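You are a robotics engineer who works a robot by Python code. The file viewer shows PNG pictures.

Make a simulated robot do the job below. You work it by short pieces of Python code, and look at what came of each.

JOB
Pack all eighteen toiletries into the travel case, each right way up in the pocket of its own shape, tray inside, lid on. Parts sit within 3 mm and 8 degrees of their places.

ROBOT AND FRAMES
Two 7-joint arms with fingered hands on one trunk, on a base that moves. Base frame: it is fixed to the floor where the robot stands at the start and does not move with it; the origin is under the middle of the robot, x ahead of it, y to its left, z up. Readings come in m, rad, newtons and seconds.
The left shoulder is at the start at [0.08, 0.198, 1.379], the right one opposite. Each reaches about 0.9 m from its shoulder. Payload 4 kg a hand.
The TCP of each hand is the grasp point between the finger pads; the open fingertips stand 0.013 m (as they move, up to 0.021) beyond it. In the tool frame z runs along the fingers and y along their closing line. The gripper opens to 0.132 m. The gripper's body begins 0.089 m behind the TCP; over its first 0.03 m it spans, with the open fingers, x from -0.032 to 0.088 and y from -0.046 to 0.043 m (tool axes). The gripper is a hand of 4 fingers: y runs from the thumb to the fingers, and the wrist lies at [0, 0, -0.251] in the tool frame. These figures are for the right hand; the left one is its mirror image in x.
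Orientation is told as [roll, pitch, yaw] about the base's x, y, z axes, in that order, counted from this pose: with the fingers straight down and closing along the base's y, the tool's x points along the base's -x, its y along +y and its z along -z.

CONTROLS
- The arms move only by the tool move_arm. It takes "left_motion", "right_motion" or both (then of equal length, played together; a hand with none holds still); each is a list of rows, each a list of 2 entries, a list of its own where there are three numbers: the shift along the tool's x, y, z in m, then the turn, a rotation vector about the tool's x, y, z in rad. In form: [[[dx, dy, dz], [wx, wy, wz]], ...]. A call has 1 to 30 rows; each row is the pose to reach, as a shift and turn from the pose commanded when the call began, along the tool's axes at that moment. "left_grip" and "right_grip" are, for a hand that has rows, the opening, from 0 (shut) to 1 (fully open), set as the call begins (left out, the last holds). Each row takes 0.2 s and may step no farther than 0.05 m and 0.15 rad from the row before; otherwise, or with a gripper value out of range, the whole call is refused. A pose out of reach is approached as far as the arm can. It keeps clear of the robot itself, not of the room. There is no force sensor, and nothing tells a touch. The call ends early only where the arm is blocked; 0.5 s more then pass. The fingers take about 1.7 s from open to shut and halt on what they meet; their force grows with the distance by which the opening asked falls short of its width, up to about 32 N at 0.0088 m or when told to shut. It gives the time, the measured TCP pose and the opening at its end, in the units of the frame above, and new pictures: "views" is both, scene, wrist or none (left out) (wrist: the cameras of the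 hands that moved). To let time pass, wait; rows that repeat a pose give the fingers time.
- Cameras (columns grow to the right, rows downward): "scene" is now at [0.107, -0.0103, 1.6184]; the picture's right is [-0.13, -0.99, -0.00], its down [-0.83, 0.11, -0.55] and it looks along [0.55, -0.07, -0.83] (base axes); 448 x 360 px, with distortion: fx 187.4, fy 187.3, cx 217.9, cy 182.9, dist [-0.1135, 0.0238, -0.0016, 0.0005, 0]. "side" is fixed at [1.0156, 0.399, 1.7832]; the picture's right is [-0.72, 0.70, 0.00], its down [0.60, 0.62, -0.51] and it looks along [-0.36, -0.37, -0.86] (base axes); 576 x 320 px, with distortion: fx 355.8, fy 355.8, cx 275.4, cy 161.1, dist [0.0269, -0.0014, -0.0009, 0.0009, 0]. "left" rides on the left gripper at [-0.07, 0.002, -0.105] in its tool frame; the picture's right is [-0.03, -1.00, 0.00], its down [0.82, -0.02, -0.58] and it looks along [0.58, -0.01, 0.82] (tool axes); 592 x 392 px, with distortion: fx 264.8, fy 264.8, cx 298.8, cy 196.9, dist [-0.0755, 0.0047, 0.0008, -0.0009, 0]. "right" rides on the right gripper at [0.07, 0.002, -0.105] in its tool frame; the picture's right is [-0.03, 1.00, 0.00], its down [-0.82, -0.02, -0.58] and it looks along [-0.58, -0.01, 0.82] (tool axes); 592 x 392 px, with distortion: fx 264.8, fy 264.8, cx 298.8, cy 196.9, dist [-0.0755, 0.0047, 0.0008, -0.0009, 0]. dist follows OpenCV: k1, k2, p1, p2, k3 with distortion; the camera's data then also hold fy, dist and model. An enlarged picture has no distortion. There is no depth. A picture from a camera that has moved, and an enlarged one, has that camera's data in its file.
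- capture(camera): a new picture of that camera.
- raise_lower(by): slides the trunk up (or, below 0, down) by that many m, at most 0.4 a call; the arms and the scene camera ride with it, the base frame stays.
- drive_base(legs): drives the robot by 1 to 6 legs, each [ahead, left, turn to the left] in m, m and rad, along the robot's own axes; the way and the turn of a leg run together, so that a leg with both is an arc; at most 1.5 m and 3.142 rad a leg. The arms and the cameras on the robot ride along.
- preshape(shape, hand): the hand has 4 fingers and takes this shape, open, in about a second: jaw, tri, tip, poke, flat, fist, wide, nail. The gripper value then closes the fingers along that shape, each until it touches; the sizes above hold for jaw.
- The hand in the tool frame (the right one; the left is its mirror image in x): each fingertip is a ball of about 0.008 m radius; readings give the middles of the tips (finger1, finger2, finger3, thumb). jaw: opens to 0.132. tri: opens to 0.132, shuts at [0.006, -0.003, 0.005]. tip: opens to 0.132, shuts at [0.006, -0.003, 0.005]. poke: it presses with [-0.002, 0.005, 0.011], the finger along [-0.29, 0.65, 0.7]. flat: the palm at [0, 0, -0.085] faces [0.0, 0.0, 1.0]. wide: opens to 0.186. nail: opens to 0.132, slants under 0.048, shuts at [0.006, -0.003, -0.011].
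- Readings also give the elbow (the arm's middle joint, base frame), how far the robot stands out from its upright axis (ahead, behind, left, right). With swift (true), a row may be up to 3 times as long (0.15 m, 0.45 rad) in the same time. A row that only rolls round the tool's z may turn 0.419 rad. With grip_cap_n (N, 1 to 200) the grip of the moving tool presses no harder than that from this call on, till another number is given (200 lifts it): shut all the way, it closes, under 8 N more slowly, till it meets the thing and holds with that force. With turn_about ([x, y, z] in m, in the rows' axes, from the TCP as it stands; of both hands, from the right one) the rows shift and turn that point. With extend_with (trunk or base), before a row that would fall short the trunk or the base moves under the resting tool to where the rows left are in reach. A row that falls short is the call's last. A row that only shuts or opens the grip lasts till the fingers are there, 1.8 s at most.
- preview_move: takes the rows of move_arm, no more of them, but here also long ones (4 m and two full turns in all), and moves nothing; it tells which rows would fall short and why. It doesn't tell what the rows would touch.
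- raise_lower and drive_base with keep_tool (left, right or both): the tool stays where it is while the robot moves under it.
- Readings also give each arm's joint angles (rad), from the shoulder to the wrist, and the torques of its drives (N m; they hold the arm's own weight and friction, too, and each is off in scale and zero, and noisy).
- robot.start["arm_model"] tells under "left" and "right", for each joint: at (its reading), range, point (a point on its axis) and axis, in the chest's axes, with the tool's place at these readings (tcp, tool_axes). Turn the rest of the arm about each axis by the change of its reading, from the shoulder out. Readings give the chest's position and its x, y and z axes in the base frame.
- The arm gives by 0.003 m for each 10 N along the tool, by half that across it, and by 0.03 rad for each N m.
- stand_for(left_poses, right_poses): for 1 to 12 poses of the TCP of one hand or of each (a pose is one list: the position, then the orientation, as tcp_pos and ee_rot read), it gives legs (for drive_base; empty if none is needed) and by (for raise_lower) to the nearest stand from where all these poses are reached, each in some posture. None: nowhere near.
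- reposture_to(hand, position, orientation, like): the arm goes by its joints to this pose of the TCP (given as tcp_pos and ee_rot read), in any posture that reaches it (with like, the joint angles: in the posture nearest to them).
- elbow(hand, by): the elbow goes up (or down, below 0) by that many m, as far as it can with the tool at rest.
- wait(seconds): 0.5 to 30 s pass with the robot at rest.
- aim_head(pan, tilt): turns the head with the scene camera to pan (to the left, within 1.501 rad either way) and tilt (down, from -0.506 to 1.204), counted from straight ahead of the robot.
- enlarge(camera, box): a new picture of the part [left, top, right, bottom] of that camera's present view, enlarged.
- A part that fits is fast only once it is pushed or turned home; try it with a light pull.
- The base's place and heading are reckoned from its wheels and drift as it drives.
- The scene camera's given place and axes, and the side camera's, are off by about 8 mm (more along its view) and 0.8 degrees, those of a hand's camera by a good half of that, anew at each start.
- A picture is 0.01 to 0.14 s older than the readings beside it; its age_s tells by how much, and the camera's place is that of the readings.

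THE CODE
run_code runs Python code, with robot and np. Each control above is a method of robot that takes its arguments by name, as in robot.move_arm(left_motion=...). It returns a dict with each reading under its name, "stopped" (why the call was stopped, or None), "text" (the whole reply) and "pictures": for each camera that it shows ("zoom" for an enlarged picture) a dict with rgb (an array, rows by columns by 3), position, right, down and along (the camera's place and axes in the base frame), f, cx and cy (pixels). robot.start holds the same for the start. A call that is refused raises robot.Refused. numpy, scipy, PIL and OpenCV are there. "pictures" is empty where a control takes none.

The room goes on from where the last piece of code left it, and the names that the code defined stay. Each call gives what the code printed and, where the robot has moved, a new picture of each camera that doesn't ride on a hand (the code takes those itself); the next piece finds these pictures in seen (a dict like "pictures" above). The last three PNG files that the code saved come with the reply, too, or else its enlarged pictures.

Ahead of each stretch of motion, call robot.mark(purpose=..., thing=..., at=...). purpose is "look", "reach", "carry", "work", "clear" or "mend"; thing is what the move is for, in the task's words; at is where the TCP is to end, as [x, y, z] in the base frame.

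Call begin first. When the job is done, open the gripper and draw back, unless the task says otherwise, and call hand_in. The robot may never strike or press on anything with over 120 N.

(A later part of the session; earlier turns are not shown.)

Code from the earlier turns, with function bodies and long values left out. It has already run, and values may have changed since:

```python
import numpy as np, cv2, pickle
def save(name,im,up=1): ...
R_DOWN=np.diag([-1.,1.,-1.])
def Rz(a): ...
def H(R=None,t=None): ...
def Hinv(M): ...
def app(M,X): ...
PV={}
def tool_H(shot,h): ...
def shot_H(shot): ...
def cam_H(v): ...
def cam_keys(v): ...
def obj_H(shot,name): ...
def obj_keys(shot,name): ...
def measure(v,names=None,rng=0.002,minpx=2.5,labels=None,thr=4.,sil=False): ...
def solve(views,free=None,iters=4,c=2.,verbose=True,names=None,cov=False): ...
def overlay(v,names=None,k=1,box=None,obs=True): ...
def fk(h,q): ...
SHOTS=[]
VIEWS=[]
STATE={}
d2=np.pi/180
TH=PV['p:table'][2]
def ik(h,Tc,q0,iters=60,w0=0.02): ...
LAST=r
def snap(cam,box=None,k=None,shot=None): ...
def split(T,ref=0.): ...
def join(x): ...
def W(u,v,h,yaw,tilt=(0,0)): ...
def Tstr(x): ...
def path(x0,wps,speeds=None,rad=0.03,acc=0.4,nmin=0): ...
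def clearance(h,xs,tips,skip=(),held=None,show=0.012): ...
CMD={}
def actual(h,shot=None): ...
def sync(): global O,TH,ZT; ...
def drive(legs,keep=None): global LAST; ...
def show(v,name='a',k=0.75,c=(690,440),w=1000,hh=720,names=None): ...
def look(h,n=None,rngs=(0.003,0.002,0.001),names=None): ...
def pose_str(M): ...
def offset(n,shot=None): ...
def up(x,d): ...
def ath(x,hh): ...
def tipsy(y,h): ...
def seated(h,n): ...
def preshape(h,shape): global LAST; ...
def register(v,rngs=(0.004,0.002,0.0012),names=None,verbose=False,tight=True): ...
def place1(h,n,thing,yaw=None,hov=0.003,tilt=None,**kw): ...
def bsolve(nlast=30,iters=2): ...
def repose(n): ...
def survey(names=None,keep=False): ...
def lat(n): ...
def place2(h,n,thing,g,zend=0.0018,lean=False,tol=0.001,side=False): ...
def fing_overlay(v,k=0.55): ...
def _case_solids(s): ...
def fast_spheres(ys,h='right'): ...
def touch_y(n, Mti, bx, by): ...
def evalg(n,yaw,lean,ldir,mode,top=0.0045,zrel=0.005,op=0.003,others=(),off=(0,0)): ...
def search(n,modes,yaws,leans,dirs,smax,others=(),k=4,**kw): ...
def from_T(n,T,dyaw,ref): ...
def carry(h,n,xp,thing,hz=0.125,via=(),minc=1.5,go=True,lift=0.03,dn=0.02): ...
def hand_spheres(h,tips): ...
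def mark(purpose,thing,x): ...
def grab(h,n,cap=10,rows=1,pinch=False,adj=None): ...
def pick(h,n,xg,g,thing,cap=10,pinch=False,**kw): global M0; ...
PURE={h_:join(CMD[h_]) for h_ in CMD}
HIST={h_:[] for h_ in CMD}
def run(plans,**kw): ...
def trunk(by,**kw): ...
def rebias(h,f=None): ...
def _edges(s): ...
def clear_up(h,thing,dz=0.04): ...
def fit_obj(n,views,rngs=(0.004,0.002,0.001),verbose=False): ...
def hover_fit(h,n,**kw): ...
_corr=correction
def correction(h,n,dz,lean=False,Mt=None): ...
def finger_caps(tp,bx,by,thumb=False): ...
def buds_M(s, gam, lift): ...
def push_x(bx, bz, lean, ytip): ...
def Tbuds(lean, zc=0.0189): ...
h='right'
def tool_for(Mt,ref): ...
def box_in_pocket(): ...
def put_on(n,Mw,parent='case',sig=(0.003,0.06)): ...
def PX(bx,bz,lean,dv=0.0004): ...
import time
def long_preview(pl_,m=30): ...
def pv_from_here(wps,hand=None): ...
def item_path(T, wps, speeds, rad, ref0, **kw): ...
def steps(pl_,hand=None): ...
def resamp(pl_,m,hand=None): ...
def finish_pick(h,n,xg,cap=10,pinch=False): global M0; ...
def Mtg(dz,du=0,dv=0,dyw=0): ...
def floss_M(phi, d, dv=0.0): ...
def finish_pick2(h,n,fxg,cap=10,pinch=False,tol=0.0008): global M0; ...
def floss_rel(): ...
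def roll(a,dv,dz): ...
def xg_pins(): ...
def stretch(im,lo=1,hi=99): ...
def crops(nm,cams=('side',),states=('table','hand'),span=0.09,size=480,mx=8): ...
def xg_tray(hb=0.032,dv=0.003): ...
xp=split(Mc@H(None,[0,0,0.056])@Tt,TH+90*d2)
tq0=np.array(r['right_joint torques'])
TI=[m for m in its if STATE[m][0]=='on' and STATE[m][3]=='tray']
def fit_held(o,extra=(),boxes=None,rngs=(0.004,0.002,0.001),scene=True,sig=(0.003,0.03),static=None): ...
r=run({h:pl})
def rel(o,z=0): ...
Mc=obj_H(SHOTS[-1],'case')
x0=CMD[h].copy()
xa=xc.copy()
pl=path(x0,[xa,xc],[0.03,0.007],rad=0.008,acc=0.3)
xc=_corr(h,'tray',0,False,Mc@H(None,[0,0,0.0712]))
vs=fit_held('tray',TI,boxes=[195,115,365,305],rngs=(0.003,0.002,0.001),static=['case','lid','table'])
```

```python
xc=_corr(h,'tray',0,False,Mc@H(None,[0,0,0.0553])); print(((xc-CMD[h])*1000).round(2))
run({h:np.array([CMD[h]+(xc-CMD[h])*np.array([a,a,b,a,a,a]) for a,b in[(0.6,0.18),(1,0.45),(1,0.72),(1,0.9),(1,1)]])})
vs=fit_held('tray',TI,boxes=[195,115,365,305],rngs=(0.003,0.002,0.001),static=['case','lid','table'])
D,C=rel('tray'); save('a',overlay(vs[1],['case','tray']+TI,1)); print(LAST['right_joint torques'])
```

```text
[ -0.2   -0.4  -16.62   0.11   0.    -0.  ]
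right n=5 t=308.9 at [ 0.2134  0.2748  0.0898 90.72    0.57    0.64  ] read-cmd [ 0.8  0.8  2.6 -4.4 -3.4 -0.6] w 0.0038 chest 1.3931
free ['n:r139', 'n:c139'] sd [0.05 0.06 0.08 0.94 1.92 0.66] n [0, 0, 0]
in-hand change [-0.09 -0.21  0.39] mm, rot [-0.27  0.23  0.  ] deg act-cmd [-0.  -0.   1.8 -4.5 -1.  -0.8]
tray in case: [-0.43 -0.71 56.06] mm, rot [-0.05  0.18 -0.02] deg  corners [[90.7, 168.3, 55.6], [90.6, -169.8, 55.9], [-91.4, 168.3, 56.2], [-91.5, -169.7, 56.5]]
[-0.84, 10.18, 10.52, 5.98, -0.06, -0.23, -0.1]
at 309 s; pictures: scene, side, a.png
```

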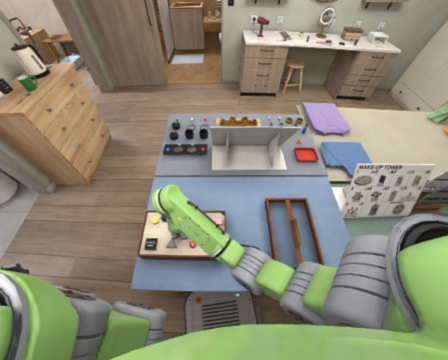

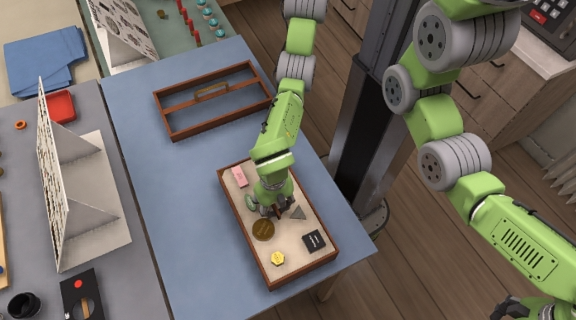

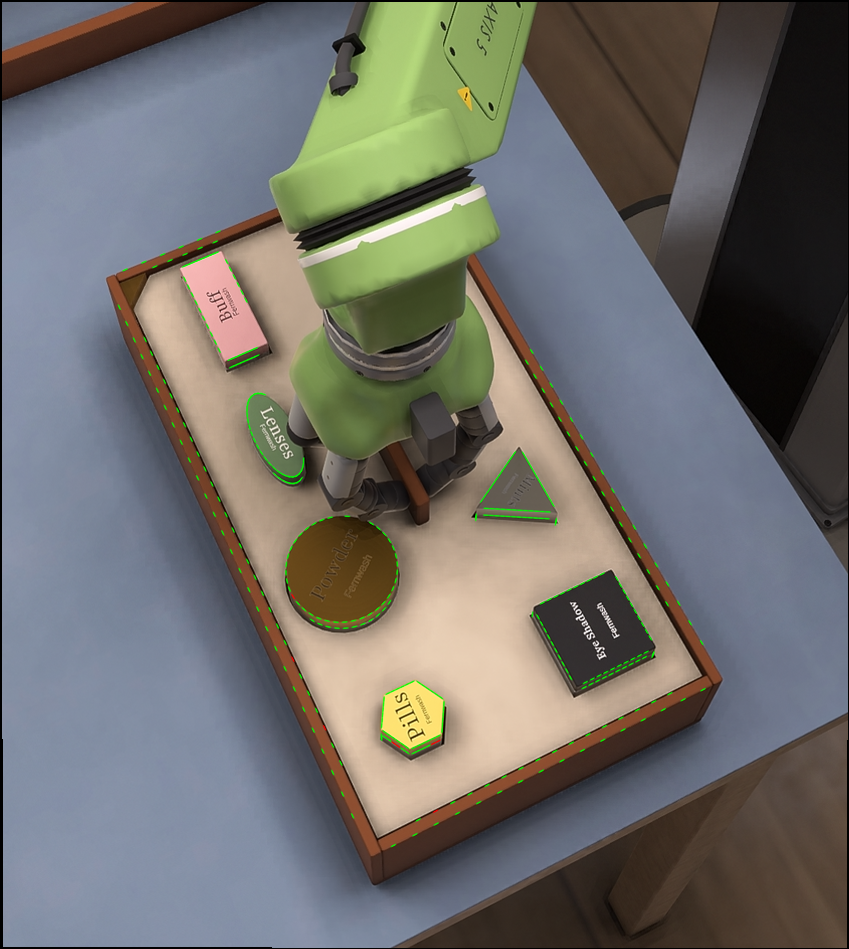

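```python
mark('clear','tray',up(CMD[h],0.04))
r=run({h:[CMD[h]]},grip={h:0.135}); print((np.array(r['right_fingertips'])*1000).round(1).tolist())
put_on('tray',Mc@H(None,[0,0,0.056]),'case',sig=(0.002,0.01))
clear_up(h,'tray',0.035)
v=snap(h); vs=[v,snap('side',[195,115,365,305],5),snap('scene',[110,150,290,280],4.5)]
st=['case','lid','table']; register(vs[2],(0.003,0.0015),names=st); k=STATE['tray'][1]
nzk=[q for w in vs for q in cam_keys(w) if not q.startswith(('m:','stand'))]
for rng in(0.003,0.002,0.001):
    for w in vs: measure(w,TI+st,rng=rng)
    solve(vs,free=lambda q:q==k or q in nzk,names=TI+st,verbose=False,iters=2)
rel('tray')
for m in TI: fit_obj(m,vs,(0.0015,0.001)); print(m,offset(m))
w=snap('side',[140,50,290,150],6); save('lid_side',overlay(w,['lid'],1.2)); w2=snap('scene',[250,185,340,290],6); save('lid_scene',overlay(w2,['lid'],1.3))
```

```text
right n=1 t=310.4 at [ 0.2134  0.2748  0.0898 90.72    0.57    0.64  ] read-cmd [ 0.4  0.3  0.1 -3.4  1.9  2.9] w 0.0172 chest 1.3930
[[18.5, 17.3, 5.5], [-17.3, 17.5, 5.1], [-18.0, -16.9, 5.3], [20.0, -16.2, 5.0]]
right n=3 t=311.5 at [ 0.2134  0.2748  0.1248 90.72    0.57    0.64  ] read-cmd [ 1.8  0.  -0.9 -3.4  1.3  1. ] w 0.0185 chest 1.3930
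tray in case: [-0.4  -0.67 56.14] mm, rot [-0.02  0.2  -0.02] deg  corners [[90.7, 168.3, 55.8], [90.6, -169.7, 55.9], [-91.4, 168.4, 56.4], [-91.5, -169.7, 56.5]]
lenses off u 0.12 v 0.43 z 0.09 mm yaw 1.42 lean u 1.20 v 0.09 deg
balm off u -0.13 v -0.35 z -0.62 mm yaw 0.00 lean u -0.30 v -0.65 deg
pills off u 0.65 v -0.25 z -0.07 mm yaw -0.45 lean u -0.30 v -1.17 deg
pins off u -0.18 v -0.05 z 0.27 mm yaw 0.11 lean u -0.15 v 0.76 deg
buff off u 0.39 v -0.07 z -0.81 mm yaw 0.16 lean u 0.59 v -0.37 deg
powder off u -0.19 v -0.09 z 0.05 mm yaw 0.00 lean u 0.08 v -1.47 deg
shadow off u -0.21 v -1.07 z -0.09 mm yaw 0.28 lean u 0.73 v 0.95 deg
mints off u 0.28 v 0.67 z -0.63 mm yaw 0.39 lean u -0.46 v -0.79 deg
at 311 s; pictures: scene, side, lid_side.png, lid_scene.png
```

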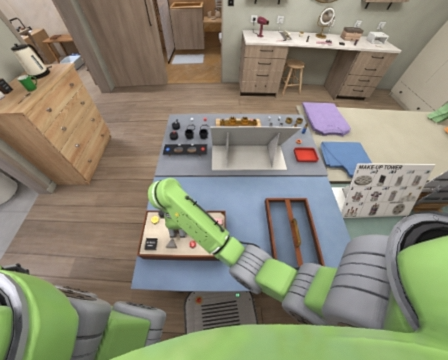

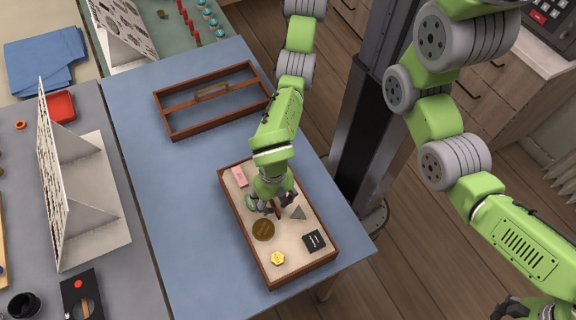

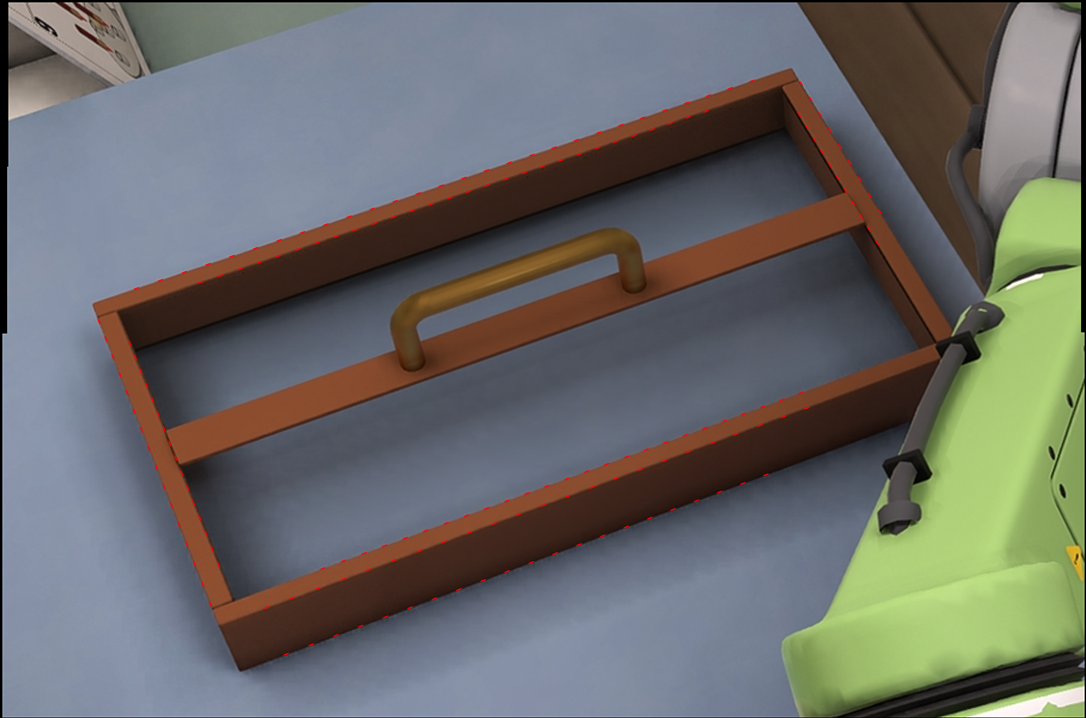

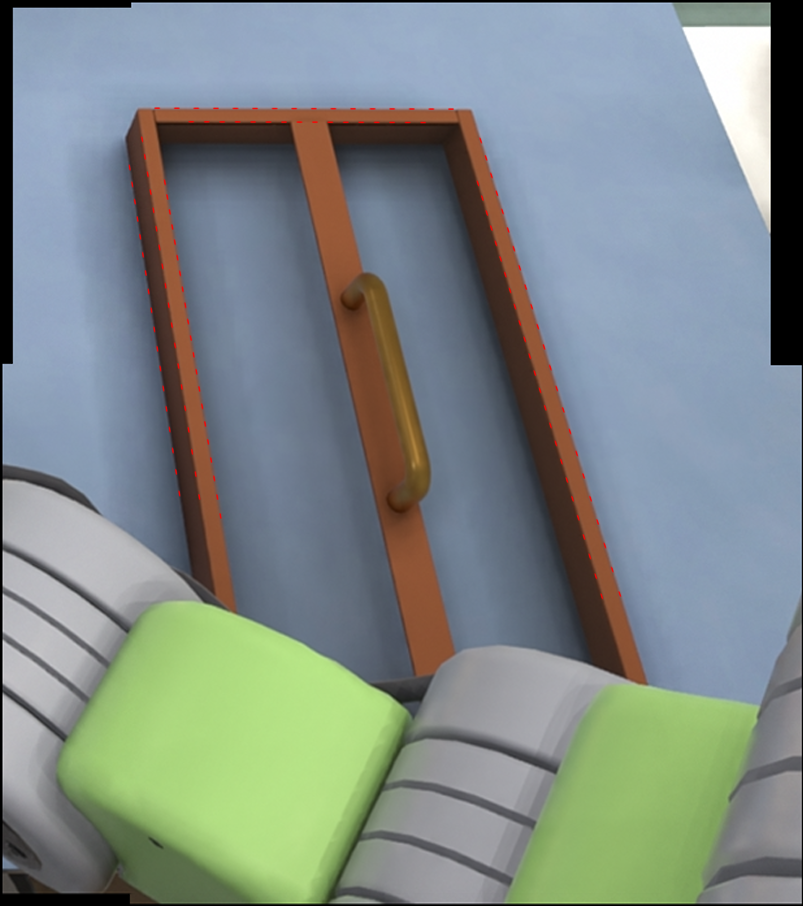

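```python
from scipy.ndimage import map_coordinates
register(w2,(0.003,0.0015),names=['lid','table']); measure(w,['lid'],rng=0.002)
def bar_lines(vv,zc=0.0766):
    Ml=obj_H(vv['shot'],'lid'); Mc_=cam_H(vv); p=vv['p']; C=app(Hinv(Ml),Mc_[:3,3]); im=p['rgb'].astype(float); out=[]
    for y in np.linspace(-0.035,0.035,9):
        X=np.array([0,y,zc]); d=(X-C)*[1,0,1]; d/=np.linalg.norm(d); nrm=np.array([d[2],0,-d[0]])
        s=np.arange(-0.011,0.011,0.0001); q=app(Hinv(Mc_)@Ml,X+s[:,None]*nrm); uv=q[:,:2]/q[:,2:]*p['f']+[p['cx'],p['cy']]
        c=np.stack([map_coordinates(im[...,j],[uv[:,1],uv[:,0]],order=1) for j in range(3)],1)
        g=(c[:,1]-c[:,2])/(c.sum(1)+1); g=np.convolve(g,np.ones(3)/3,'same'); dg=np.gradient(g); m=len(s)//2
        out.append((s[3+np.argmax(dg[3:m-10])],s[m+10+np.argmin(dg[m+10:-3])]))
    out=np.array(out); return nrm,np.median(out,0),out.std(0)
L=[bar_lines(vv) for vv in(w,w2)]
for l in L: print(l[0].round(3),(l[1]*1000).round(2),(l[2]*1000).round(2),'dia',round((l[1][1]-l[1][0])*1000,2))
A=np.array([[l[0][0],l[0][2]] for l in L]); b=np.array([l[1].mean() for l in L]); print('dx,dz',np.linalg.solve(A,b)*1000,'dz if dx=0',b/A[:,1]*1000)
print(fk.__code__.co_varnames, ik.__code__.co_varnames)
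for i,s in enumerate(SHOTS):
    if s['r'].get('stopped'): print(i,s['r']['stopped'],s['r']['left_joint angles'],s['r']['chest position'])
print(robot.start['text'][:1500] if 'text' in robot.start else '')
```

```text
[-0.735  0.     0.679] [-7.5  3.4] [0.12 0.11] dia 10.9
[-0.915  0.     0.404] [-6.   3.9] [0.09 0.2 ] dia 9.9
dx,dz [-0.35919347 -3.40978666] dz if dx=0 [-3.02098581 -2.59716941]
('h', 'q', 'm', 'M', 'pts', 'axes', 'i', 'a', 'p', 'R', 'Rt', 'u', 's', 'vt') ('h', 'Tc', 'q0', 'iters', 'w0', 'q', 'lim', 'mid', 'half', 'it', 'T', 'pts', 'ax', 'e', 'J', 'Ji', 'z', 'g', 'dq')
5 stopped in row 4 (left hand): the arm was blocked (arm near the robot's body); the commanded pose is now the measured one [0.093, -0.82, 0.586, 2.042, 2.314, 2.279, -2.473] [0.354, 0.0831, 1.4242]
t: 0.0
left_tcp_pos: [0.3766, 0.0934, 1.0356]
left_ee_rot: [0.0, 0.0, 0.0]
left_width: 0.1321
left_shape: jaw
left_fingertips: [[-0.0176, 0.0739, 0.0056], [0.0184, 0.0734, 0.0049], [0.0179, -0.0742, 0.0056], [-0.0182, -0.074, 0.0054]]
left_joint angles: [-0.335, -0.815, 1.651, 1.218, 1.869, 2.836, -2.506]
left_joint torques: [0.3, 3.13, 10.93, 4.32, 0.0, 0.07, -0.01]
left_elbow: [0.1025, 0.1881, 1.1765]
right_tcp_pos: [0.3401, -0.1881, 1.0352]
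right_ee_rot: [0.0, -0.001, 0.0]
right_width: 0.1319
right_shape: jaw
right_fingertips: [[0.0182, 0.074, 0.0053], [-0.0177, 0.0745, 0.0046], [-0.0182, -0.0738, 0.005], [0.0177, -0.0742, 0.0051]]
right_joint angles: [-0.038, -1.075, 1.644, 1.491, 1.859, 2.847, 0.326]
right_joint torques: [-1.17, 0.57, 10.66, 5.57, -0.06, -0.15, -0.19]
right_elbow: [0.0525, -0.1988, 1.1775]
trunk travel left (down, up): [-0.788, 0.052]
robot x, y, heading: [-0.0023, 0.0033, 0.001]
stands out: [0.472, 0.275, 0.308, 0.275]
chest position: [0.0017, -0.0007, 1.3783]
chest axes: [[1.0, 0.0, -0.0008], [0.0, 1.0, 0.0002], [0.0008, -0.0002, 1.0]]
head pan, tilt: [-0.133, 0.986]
at 311 s; pictures: none, as the robot has not moved
```

```python
def pts_of(hh,q):
    T,pts,ax=fk(hh,np.array(q)); return np.array(pts)
np.set_printoptions(linewidth=200,suppress=True)
print('stop',pts_of('left',SHOTS[5]['r']['left_joint angles'])[1:6].round(3).tolist())
print('start R',pts_of('right',robot.start['right_joint angles'])[1:6].round(3).tolist())
rows=[]
for i,s in enumerate(SHOTS):
    for hh in('right','left'):
        q=s['r'][hh+'_joint angles']; P_=pts_of(hh,q); 
        rows.append((round(float(min(np.hypot(P_[j,0]+0.1,P_[j,1]) for j in(2,3))),3),i,hh,np.round(q[:4],2).tolist(),P_[2:4].round(3).tolist()))
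seen_=set()
for r_ in sorted(rows)[:60]:
    key=(r_[2],tuple(np.round(r_[3],1)))
    if key in seen_: continue
    seen_.add(key); print(r_)
r=LAST; Mch=H(np.array(r['chest axes']).T,np.array(r['chest position']))
q0=np.array(r['right_joint angles'])
for back in(0,0.06):
    q=q0.copy()
    for u,v_,hh,yaw in[(0.22,0.1,0.15,50),(0.22,-0.05,0.13,25),(0.216,-0.2,0.12,0),(0.216,-0.2,0.078,0),(0.216,-0.2,0.165,0),(0.24,-0.1,0.165,20)]:
        Tc=H(None,[back,0,0])@Hinv(Mch)@join(W(u,v_,hh,yaw)); o=ik('right',Tc,q); q=np.array(o[0] if isinstance(o,tuple) else o)
        print(back,(u,v_,hh),q.round(2),pts_of('right',q)[2:4].round(3).tolist(),o[1:] if isinstance(o,tuple) else '')
```

```text
stop [[0.079, 0.198, 0.0], [-0.043, 0.186, -0.114], [-0.047, 0.186, -0.286], [0.056, 0.196, -0.298], [0.257, 0.214, -0.249]]
start R [[0.079, -0.197, 0.0], [-0.069, -0.203, -0.08], [0.052, -0.198, -0.202], [0.155, -0.194, -0.188], [0.338, -0.187, -0.09]]
(0.186, 91, 'right', [1.15, -0.54, 1.24, 1.11], [[0.043, -0.118, -0.144], [0.099, -0.242, -0.249]])
(0.189, 92, 'right', [1.14, -0.52, 1.16, 1.1], [[0.045, -0.122, -0.146], [0.099, -0.24, -0.258]])
(0.19, 2, 'left', [0.07, -0.96, 0.69, 2.09], [[-0.058, 0.188, -0.096], [-0.068, 0.188, -0.268]])
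(0.19, 4, 'left', [0.07, -0.89, 0.57, 2.0], [[-0.051, 0.189, -0.106], [-0.069, 0.188, -0.277]])
(0.193, 5, 'left', [0.09, -0.82, 0.59, 2.04], [[-0.043, 0.186, -0.114], [-0.047, 0.186, -0.286]])
(0.205, 0, 'right', [-0.04, -1.08, 1.64, 1.49], [[-0.069, -0.203, -0.08], [0.052, -0.198, -0.202]])
(0.205, 2, 'right', [-0.04, -1.1, 1.68, 1.47], [[-0.071, -0.203, -0.076], [0.051, -0.198, -0.197]])
(0.21, 41, 'left', [0.86, -0.34, 1.6, 0.77], [[0.042, 0.155, -0.158], [0.154, 0.284, -0.175]])
(0.21, 43, 'left', [0.86, -0.35, 1.6, 0.77], [[0.042, 0.155, -0.158], [0.154, 0.284, -0.175]])
0 (0.22, 0.1, 0.15) [-0.44 -0.62  1.2   1.4   2.08  2.59  0.21] [[-0.01, -0.239, -0.136], [0.1, -0.188, -0.258]] (np.float64(2.1226309000929064e-16), array([[ 0.0788    , -0.1973    ,  0.1003    ],
       [ 0.07879857, -0.19733307,  0.00020001],
       [-0.00988714, -0.23939495, -0.13606409],
       [ 0.09988895, -0.18751337, -0.25753661],
       [ 0.19385868, -0.14299051, -0.25241562],
       [ 0.36637371, -0.06124666, -0.17107069],
       [ 0.36639086, -0.06116169, -0.24107063]]))
0 (0.22, -0.05, 0.13) [ 0.05 -0.73  1.03  1.66  2.1   2.57  0.17] [[-0.033, -0.192, -0.125], [0.052, -0.196, -0.275]] (np.float64(1.5266332328423167e-16), array([[ 0.0788    , -0.1973    ,  0.1003    ],
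       [ 0.07880201, -0.19729321,  0.0002    ],
       [-0.03274667, -0.19202667, -0.12522494],
       [ 0.05190638, -0.19607936, -0.27460865],
       [ 0.1558244 , -0.20097297, -0.27061891],
       [ 0.3473862 , -0.21001498, -0.19135474],
       [ 0.34739265, -0.20989562, -0.26135463]]))
0 (0.216, -0.2, 0.12) [ 0.58 -0.64  1.01  1.56  2.14  2.52  0.12] [[-0.004, -0.143, -0.135], [0.075, -0.195, -0.278]] (np.float64(1.51023705894854e-16), array([[ 0.0788    , -0.1973    ,  0.1003    ],
       [ 0.07882649, -0.19725724,  0.00020001],
       [-0.00439386, -0.14259731, -0.13503654],
       [ 0.07548043, -0.19498881, -0.27777157],
       [ 0.16252826, -0.25207886, -0.27628055],
       [ 0.3244063 , -0.35831056, -0.20164266],
       [ 0.32441952, -0.35815405, -0.27164248]]))
0 (0.216, -0.2, 0.078) [ 0.58 -0.52  0.76  1.64  2.24  2.39  0.21] [[0.009, -0.152, -0.146], [0.072, -0.193, -0.3]] (np.float64(8.236090837083098e-17), array([[ 0.0788    , -0.1973    ,  0.1003    ],
       [ 0.07882647, -0.19725725,  0.00020001],
       [ 0.00944426, -0.15170377, -0.14579057],
       [ 0.0719025 , -0.19263594, -0.30045661],
       [ 0.15886845, -0.24963235, -0.3056675 ],
       [ 0.32445944, -0.35822807, -0.24364264],
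       [ 0.32446992, -0.35807845, -0.31364248]]))
0 (0.216, -0.2, 0.165) [ 0.58 -0.74  1.26  1.48  2.02  2.67 -0.  ] [[-0.016, -0.135, -0.123], [0.08, -0.198, -0.251]] (np.float64(1.18715111109316e-16), array([[ 0.0788    , -0.1973    ,  0.1003    ],
       [ 0.07882651, -0.19725722,  0.00020001],
       [-0.01611543, -0.13486516, -0.12347504],
       [ 0.07991859, -0.19791108, -0.25114939],
       [ 0.16670033, -0.25486974, -0.24318314],
       [ 0.32434793, -0.3583998 , -0.15664268],
       [ 0.32436552, -0.35823505, -0.22664248]]))
0 (0.24, -0.1, 0.165) [ 0.23 -0.76  1.26  1.5   2.02  2.67 -0.  ] [[-0.034, -0.171, -0.122], [0.076, -0.197, -0.252]] (np.float64(2.0768019131242603e-16), array([[ 0.0788    , -0.1973    ,  0.1003    ],
       [ 0.07880804, -0.19727973,  0.0002    ],
       [-0.03363375, -0.17137006, -0.12181554],
       [ 0.07606884, -0.19666847, -0.25152056],
       [ 0.17721333, -0.21994523, -0.2433471 ],
       [ 0.36083725, -0.26223258, -0.15643034],
       [ 0.36084501, -0.26209304, -0.2264302 ]]))
0.06 (0.22, 0.1, 0.15) [-0.37 -0.42  1.2   1.16  2.15  2.52  0.2 ] [[0.015, -0.222, -0.153], [0.149, -0.17, -0.247]] (np.float64(2.1231249587849861e-16), array([[ 0.0788    , -0.1973    ,  0.1003    ],
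       [ 0.07879787, -0.19732743,  0.0002    ],
       [ 0.01539875, -0.22223176, -0.15330109],
       [ 0.14922637, -0.16988451, -0.24736487],
       [ 0.24614463, -0.1318941 , -0.24581608],
       [ 0.426374  , -0.06124717, -0.17107069],
       [ 0.42639086, -0.06116169, -0.24107063]]))
0.06 (0.22, -0.05, 0.13) [ 0.04 -0.55  1.1   1.38  2.15  2.51  0.23] [[-0.009, -0.194, -0.143], [0.11, -0.199, -0.267]] (np.float64(3.237038689849957e-17), array([[ 0.0788    , -0.1973    ,  0.1003    ],
       [ 0.07880178, -0.19729389,  0.0002    ],
       [-0.00902783, -0.19391468, -0.14289717],
       [ 0.10973212, -0.19855014, -0.26688365],
       [ 0.21375711, -0.2025476 , -0.2656024 ],
       [ 0.40738581, -0.21001083, -0.19135473],
       [ 0.40739265, -0.20989562, -0.26135463]]))
0.06 (0.216, -0.2, 0.12) [ 0.49 -0.48  1.06  1.32  2.19  2.46  0.26] [[0.01, -0.161, -0.149], [0.119, -0.218, -0.269]] (np.float64(1.9740880716270115e-16), array([[ 0.0788    , -0.1973    ,  0.1003    ],
       [ 0.07882074, -0.19726264,  0.00020001],
       [ 0.01039936, -0.1611499 , -0.14885248],
       [ 0.11913449, -0.21847319, -0.26880569],
       [ 0.21123005, -0.26699701, -0.27043854],
       [ 0.38441014, -0.35830019, -0.20164263],
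       [ 0.38441952, -0.35815405, -0.27164248]]))
0.06 (0.216, -0.2, 0.078) [ 0.48 -0.4   0.86  1.38  2.29  2.32  0.36] [[0.021, -0.167, -0.155], [0.116, -0.217, -0.289]] (np.float64(1.7698833472636357e-16), array([[ 0.0788    , -0.1973    ,  0.1003    ],
       [ 0.07882073, -0.19726265,  0.00020001],
       [ 0.02121444, -0.1668696 , -0.15459029],
       [ 0.11558129, -0.21658242, -0.28920676],
       [ 0.20735176, -0.26490203, -0.29827407],
       [ 0.38446227, -0.35821742, -0.24364262],
       [ 0.38446992, -0.35807845, -0.31364248]]))
0.06 (0.216, -0.2, 0.165) [ 0.49 -0.55  1.28  1.25  2.07  2.61  0.14] [[0.001, -0.156, -0.143], [0.124, -0.221, -0.244]] (np.float64(1.906882710563844e-16), array([[ 0.0788    , -0.1973    ,  0.1003    ],
       [ 0.07882076, -0.19726262,  0.00020001],
       [ 0.00131487, -0.15633347, -0.14304768],
       [ 0.12389014, -0.22100308, -0.24449325],
       [ 0.21584852, -0.26949029, -0.23888364],
       [ 0.38435303, -0.35838989, -0.15664265],
       [ 0.38436552, -0.35823505, -0.22664248]]))
0.06 (0.24, -0.1, 0.165) [ 0.19 -0.54  1.28  1.24  2.07  2.61  0.09] [[-0.006, -0.181, -0.144], [0.131, -0.207, -0.244]] (np.float64(1.4364115595758639e-16), array([[ 0.0788    , -0.1973    ,  0.1003    ],
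       [ 0.07880653, -0.19728255,  0.0002    ],
       [-0.00574962, -0.18122339, -0.1440034 ],
       [ 0.13143988, -0.20730643, -0.24398727],
       [ 0.23358279, -0.22667988, -0.23848133],
       [ 0.42083833, -0.26222543, -0.15643032],
       [ 0.42084501, -0.26209304, -0.2264302 ]]))
at 311 s; pictures: none, as the robot has not moved
```

```python
Ml0=obj_H(SHOTS[-1],'lid'); mark('reach','lid',np.r_[app(Ml0,[0,0,0.078]),0,0,0])
keys0=set(PV); drive([[-0.10,0,0]]); print(set(PV)-keys0, SHOTS[-1].get('stand'))
print(Tstr(CMD['right']),Tstr(CMD['left']))
vs=[snap('scene',[110,140,350,280],4),snap(h),snap('side',[135,50,365,305],4)]
sk=[q for q in cam_keys(vs[0]) if q.startswith('stand')]; print(sk, cam_keys(vs[0]),cam_keys(vs[1]),cam_keys(vs[2]))
```

```text
left [ -0.1333   0.7239   0.2226 120.21     0.1     -0.21  ]
right [ 0.1131  0.2625  0.1247 90.7     0.61    0.59  ]
None [0.2538, 0.1044, -0.188] [0.2553, 0.1049, 1.3925]
{'n:r142', 'n:l142', 'stand3'} None
[ 0.1131  0.2625  0.1247 90.7     0.57    0.64  ] [ -0.1333   0.7239   0.2226 120.21     0.       0.    ]
[] ['m:scene', 'n:c142'] ['m:right', 'n:r142'] ['m:side']
at 313 s; pictures: scene, side, 2434_zoom.png, 2435_zoom.png, 2436_zoom.png
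```

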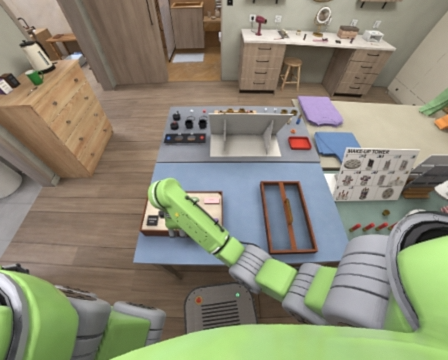

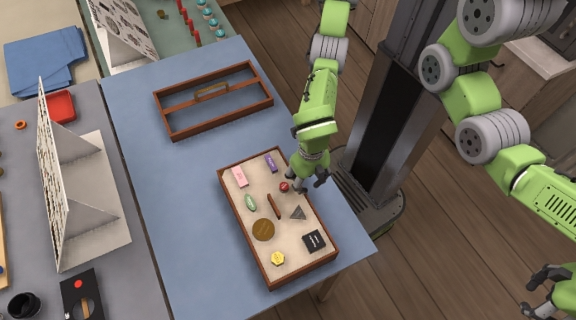

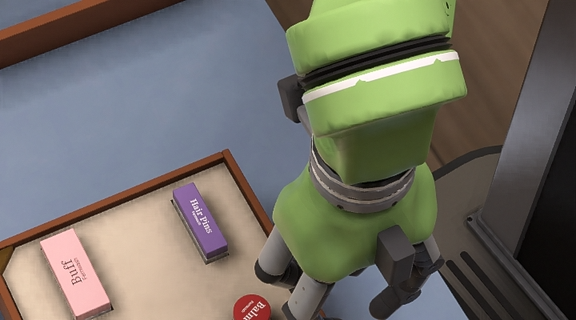

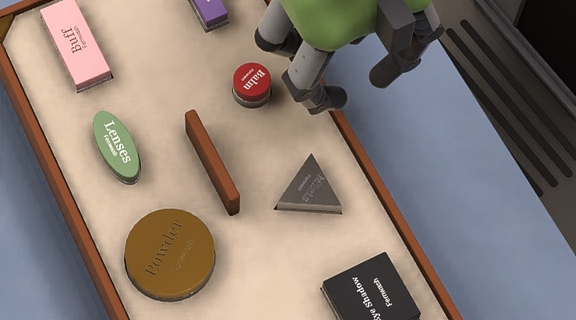

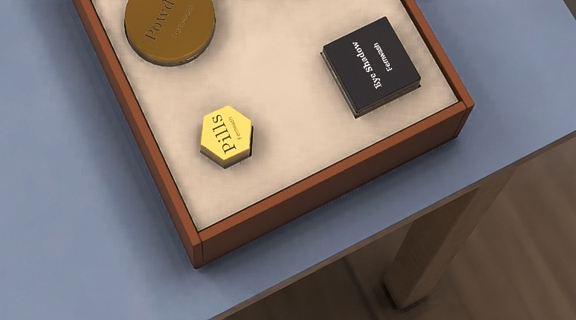

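```python
s=SHOTS[-1]; print({k:(v if k not in('r','state') else '...') for k,v in s.items()}); print(obj_keys(s,'case'),obj_keys(s,'lid'))
for k in('stand0','stand1','stand2','stand3'): print(k,(PV[k]*1000).round(2))
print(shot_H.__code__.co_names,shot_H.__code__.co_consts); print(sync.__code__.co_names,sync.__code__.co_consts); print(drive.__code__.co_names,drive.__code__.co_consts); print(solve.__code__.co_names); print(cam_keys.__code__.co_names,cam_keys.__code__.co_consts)
```

```text
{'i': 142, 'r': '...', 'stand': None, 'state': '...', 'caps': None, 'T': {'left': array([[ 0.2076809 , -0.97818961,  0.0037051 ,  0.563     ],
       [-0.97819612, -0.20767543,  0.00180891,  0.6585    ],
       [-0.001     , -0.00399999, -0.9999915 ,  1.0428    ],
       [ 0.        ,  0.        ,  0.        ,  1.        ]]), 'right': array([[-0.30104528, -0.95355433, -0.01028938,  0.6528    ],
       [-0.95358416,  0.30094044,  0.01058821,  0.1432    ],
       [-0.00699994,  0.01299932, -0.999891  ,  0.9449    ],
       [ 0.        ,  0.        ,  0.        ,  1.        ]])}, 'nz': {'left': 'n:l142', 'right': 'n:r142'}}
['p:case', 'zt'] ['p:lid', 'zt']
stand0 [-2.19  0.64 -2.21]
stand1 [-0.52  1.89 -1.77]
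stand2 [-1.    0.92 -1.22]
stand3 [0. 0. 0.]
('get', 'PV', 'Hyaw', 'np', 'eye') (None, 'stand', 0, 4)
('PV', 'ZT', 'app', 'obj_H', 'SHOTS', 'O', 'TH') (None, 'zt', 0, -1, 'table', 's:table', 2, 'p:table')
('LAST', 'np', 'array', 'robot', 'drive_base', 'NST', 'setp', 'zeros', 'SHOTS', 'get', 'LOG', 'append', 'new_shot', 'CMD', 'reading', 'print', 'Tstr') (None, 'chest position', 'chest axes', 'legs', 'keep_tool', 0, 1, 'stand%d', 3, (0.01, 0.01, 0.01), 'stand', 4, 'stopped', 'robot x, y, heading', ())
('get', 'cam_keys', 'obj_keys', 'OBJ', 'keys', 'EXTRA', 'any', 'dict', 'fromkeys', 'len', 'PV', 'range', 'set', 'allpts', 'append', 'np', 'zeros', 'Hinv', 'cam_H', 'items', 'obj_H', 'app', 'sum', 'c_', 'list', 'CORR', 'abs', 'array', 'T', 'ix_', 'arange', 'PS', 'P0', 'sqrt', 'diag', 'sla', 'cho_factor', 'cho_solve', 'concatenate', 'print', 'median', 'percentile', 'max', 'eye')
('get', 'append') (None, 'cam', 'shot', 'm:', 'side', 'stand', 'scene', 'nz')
at 313 s; pictures: none, as the robot has not moved
```

```python
t0=time.time(); PVb={k:np.array(PV[k]).copy() for k in PV}
st=['case','lid','table']+TI
for w_ in vs[:2]: print((register(w_,(0.005,0.003,0.0015),names=st)*1000).round(1))
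measure(vs[2],st,rng=0.0015)
sd=bsolve(); print(time.time()-t0)
for w_ in vs: measure(w_,st,rng=0.0012)
sd=bsolve(iters=1)
for k in('stand3','p:case','p:lid','p:table','n:r142','n:c142','m:side','m:right','m:scene','s:case','s:lid'): print(k,((PV[k]-PVb[k])*1000).round(2),(sd[k]*1000).round(2) if k in sd else '')
PURE[h]=join(CMD[h]); HIST[h]=[]
print(Tstr(CMD[h]),((actual(h)-CMD[h])*1000).round(1))
save('a',overlay(vs[0],st,1.2)); save('b',overlay(vs[1],st,0.7))
```

```text
[ 0.4  1.2 -0.5  0.4 -0.4  0.1]
[ 0.3  1.8 -1.9 -0.   0.4  3.1]
Traceback (most recent call last):
  File "code178", line 6, in <module>
    sd=bsolve(); print(time.time()-t0)
  File "code62", line 3, in bsolve
    vv=VIEWS[:7]+[w for w in VIEWS[7:] if w['cam']!='side' or w in VIEWS[-6:]]
                                                              ^^^^^^^^^^^^^^^
ValueError: operands could not be broadcast together with shapes (599,905,3) (600,798,3)
at 313 s; pictures: none, as the robot has not moved
```

```python
def bsolve2(iters=2):
    vv=[w for i,w in enumerate(VIEWS) if w.get('obs') and (i<7 or w['cam']!='side' or i>=len(VIEWS)-22)]
    sd=solve(vv,iters=iters,cov=True); sync(); return sd
t0=time.time(); sd=bsolve2(); print(time.time()-t0)
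for w_ in vs: measure(w_,st,rng=0.0012)
sd=bsolve2(iters=1)
for k in('stand3','p:case','p:lid','p:table','n:r142','n:c142','m:side','m:right','m:scene','s:case','s:lid'): print(k,((PV[k]-PVb[k])*1000).round(2),(sd[k]*1000).round(2) if k in sd else '')
PURE[h]=join(CMD[h]); HIST[h]=[]
print(Tstr(CMD[h]),((actual(h)-CMD[h])*1000).round(1)); print((PV['s:case']*1000).round(2),(PV['s:lid']*1000).round(2))
save('a',overlay(vs[0],st,1.2)); save('b',overlay(vs[1],st,0.7))
```

```text
solve n=48914 params=1717 med 0.109 mm p90 0.406 step 0.00539
6.554049015045166
solve n=48921 params=1717 med 0.108 mm p90 0.405 step 0.00215
stand3 [ 1.77 -0.66  0.91] [0.49 0.87 1.16]
p:case [1.8  0.03 0.54] [0.46 0.49 1.17]
p:lid [ 2.01 -0.07  0.53] [0.7  0.47 1.19]
p:table [ 1.91 -0.1   0.41] [0.57 0.49 1.18]
n:r142 [-0.06  0.07 -1.69  0.85  0.12  0.56] [0.46 0.46 0.16 0.78 0.83 1.15]
n:c142 [ 0.15  0.06  0.24  0.78 -0.93 -0.54] [0.7  0.68 0.4  0.85 0.91 1.07]
m:side [-0.83  1.12 -0.73  0.07 -0.45 -0.25] [0.73 0.46 0.38 0.17 0.62 1.01]
m:right [-0.06  0.03 -0.08 -0.3  -0.1   0.42] [0.06 0.13 0.17 0.21 0.22 0.23]
m:scene [-0.54 -0.24  0.05 -0.21  0.63  0.04] [0.33 0.34 0.34 0.52 0.52 0.5 ]
s:case [-0.03 -0.01  0.07 -0.03  0.08] [0.05 0.08 0.04 0.01 0.04]
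s:lid [0.03 0.06 0.26 0.01] [0.07 0.09 0.04 0.03]
[ 0.1113  0.2621  0.1247 90.68    0.57    0.64  ] [-0.   0.1  1.7 -0.6  0.3 -1.6]
[195.65 351.63  75.44   5.89  19.4 ] [203.56 359.36  37.47   9.76]
at 313 s; pictures: a.png, b.png
```

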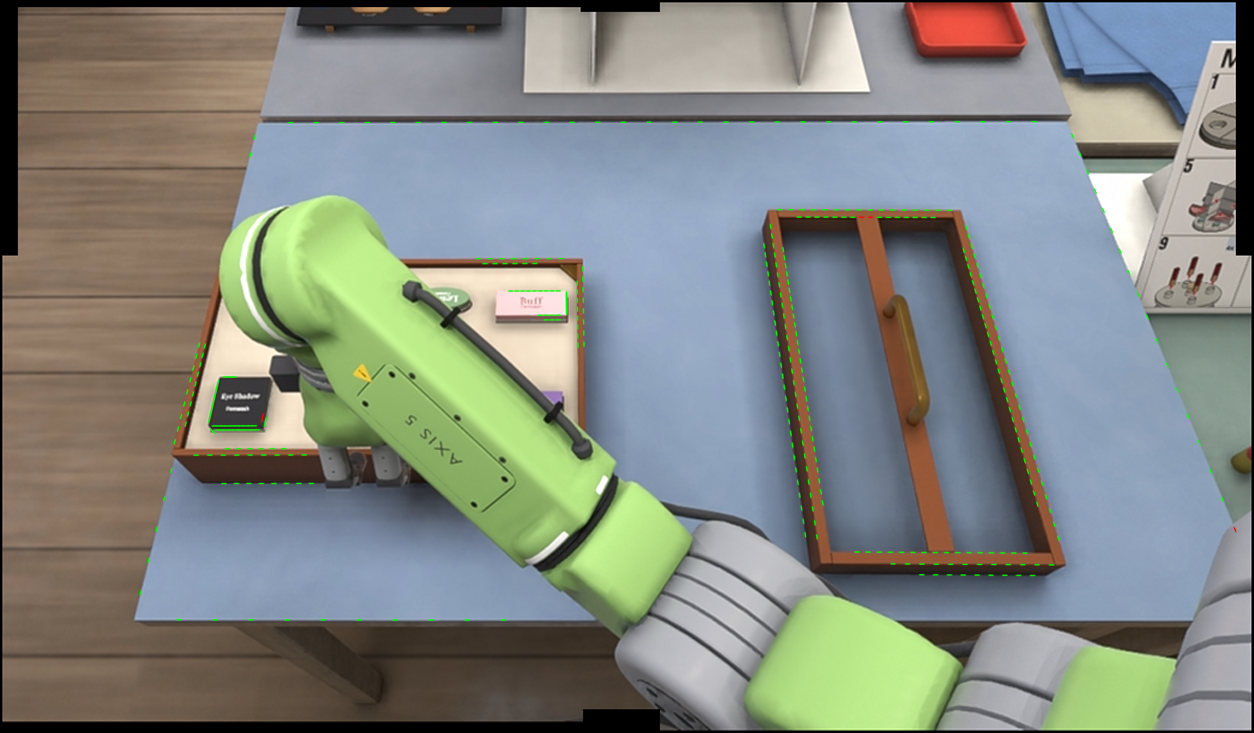

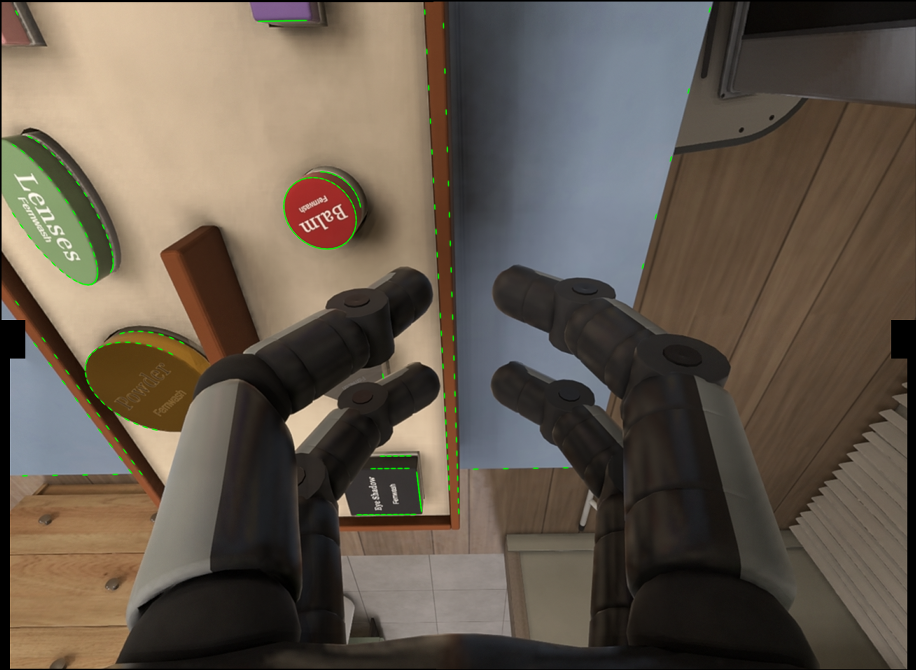

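```python
n='lid'; ZB=0.0736
def xg_lid(zb=None,dx=0.):
    M=obj_H(SHOTS[-1],'lid'); return split(M@H(Rz(-90*d2)@R_DOWN,[dx,0,(zb or ZB)+0.0043]),TH)
xg=xg_lid(); print(Tstr(xg)); x0=CMD[h].copy()
pl=path(x0,[W(0.19,0.03,0.128,48),ath(xg,0.12),xg],[0.045,0.045,0.014],[0.1,0.018]); c=clearance(h,pl,tipsy(0.024,h),show=0.02); print(len(pl),c)
Mc=obj_H(SHOTS[-1],'case'); Tl=Hinv(obj_H(SHOTS[-1],'lid'))@join(xg)
xp=split(Mc@H(Rz(np.pi),[0,0,0.066])@Tl,TH+90*d2); print(Tstr(xp))
pl2=path(xg,[up(xg,0.11),up(xp,0.044),xp],0.03,0.01)
pv_=long_preview(np.vstack([pl,pl2])); print(pv_.split('\n')[0])
if 'every row' in pv_ and min(w_[0] for w_ in c.values())>5:
    mark('reach','lid',xg); run({h:pl},grip={h:(0.024-0.008)/0.066})
    v=look(h,rngs=(0.004,0.002,0.001)); print(((actual(h)-xg)*1000).round(1)); show(v,k=0.7,w=1380,hh=880)
```

```text
[ 0.216  -0.2     0.0779 -0.32    0.      0.    ]
16 {'hand:lid5': (9.0, 14)}
[ 0.2138  0.2734  0.1439 90.1     0.      0.    ]
every row is in reach
right n=16 t=316.9 at [ 0.216  -0.2     0.0779 -0.32    0.      0.    ] read-cmd [ 1.3 -1.1  0.4 -1.8 -1.3 -0.6] w 0.0319 chest 1.3925
nz [-0.   1.  -0.1  0.6 -0.7  0.1] act-cmd [ 1.7 -0.1  0.5 -1.8 -2.1 -1.1]
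[ 1.7 -0.1  0.5 -1.8 -2.1 -1.1]
at 317 s; pictures: scene, side, a.png
```

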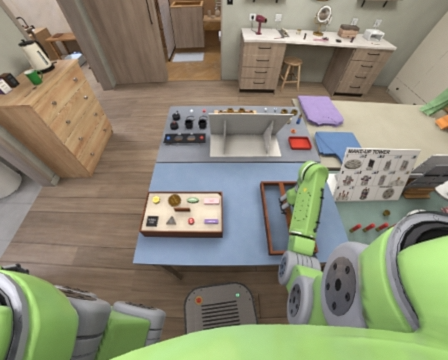

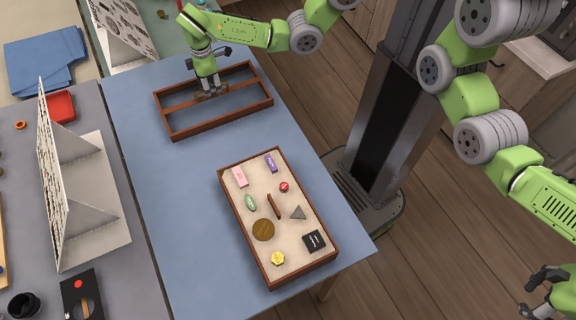

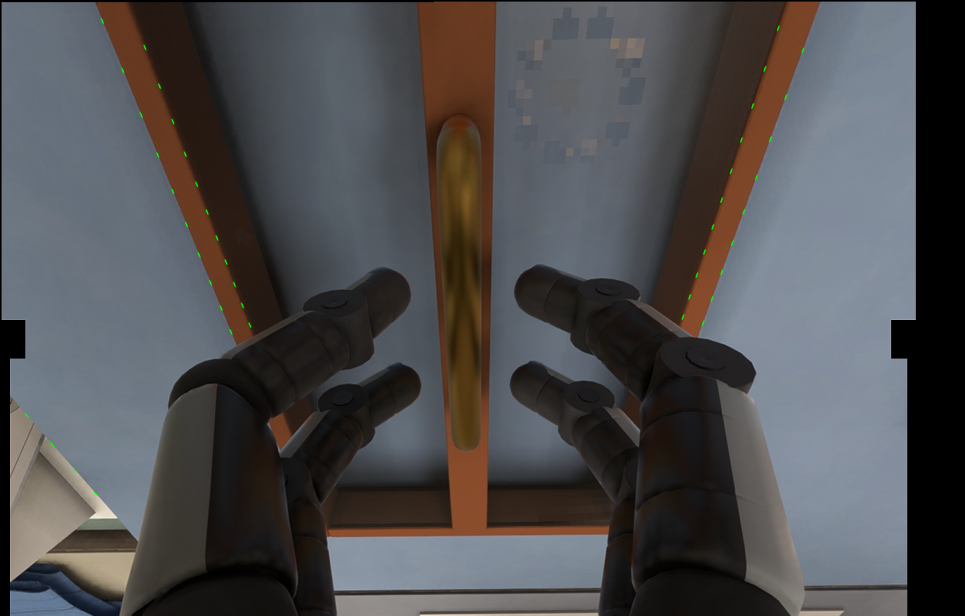

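```python
vs=[snap('side',[200,130,355,300],6),snap('scene',[130,175,235,250],6)]
register(vs[1],(0.003,0.0015,0.001),names=['case','table']+TI); k=STATE['tray'][1]
for rng in(0.002,0.001):
    for w_ in vs: measure(w_,TI+['case'],rng=rng)
    solve(vs,free=lambda q:q==k or q.startswith('n:c'),names=TI+['case'],verbose=False,iters=2)
rel('tray')
for m in TI: fit_obj(m,vs,(0.0015,0.001)); print(m,offset(m))
save('tray',vs[0]['p']['rgb'])
# bar width in the hand picture
Ml=obj_H(SHOTS[-1],'lid'); Mc_=cam_H(v); p=v['p']; im=p['rgb'].astype(float)
for y in(-0.02,0,0.02):
    s=np.arange(-0.009,0.009,0.0001); q=app(Hinv(Mc_)@Ml,np.array([0,y,ZB])+s[:,None]*[1,0,0]); uv=q[:,:2]/q[:,2:]*p['f']+[p['cx'],p['cy']]
    c=np.stack([map_coordinates(im[...,j],[uv[:,1],uv[:,0]],order=1) for j in range(3)],1); g=(c[:,1]/(c[:,0]+1)); dg=np.gradient(np.convolve(g,np.ones(3)/3,'same'))
    print(y,round(s[25+np.argmax(dg[25:60])]*1000,1),round(s[120+np.argmin(dg[120:155])]*1000,1))
print('balls in lid',(app(Hinv(Ml)@tool_H(SHOTS[-1],h),np.array(LAST['right_fingertips']))*1000).round(1).tolist())
w=snap('side',[175,55,250,120],6); save('bar',w['p']['rgb'],2)
```

```text
tray in case: [-0.22 -0.62 56.13] mm, rot [-0.11 -0.09 -0.05] deg  corners [[90.9, 168.3, 56.0], [90.6, -169.7, 56.6], [-91.1, 168.4, 55.7], [-91.4, -169.5, 56.3]]
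lenses off u 0.47 v 0.46 z -0.05 mm yaw 1.49 lean u -0.27 v 0.28 deg
balm off u -0.23 v -0.42 z -0.05 mm yaw 0.00 lean u 0.10 v -0.76 deg
pills off u 0.76 v 0.10 z -0.07 mm yaw -0.67 lean u -1.28 v -1.89 deg
pins off u -0.63 v 0.29 z -0.13 mm yaw -0.09 lean u 0.15 v -0.11 deg
buff off u 0.69 v 0.36 z -0.55 mm yaw 0.18 lean u -0.06 v -0.31 deg
powder off u -0.58 v -0.25 z -0.00 mm yaw 0.00 lean u 0.61 v 0.07 deg
shadow off u -0.70 v -0.82 z -0.05 mm yaw 0.35 lean u 1.48 v 0.17 deg
mints off u -0.19 v 0.52 z -0.27 mm yaw 0.36 lean u 0.31 v -0.08 deg
-0.02 -6.0 6.1
0 -5.8 6.0
0.02 -6.0 6.0
balls in lid [[24.4, 16.8, 72.4], [24.7, -19.5, 73.6], [-24.3, -19.0, 73.4], [-23.8, 17.3, 73.4]]
at 317 s; pictures: tray.png, bar.png
```

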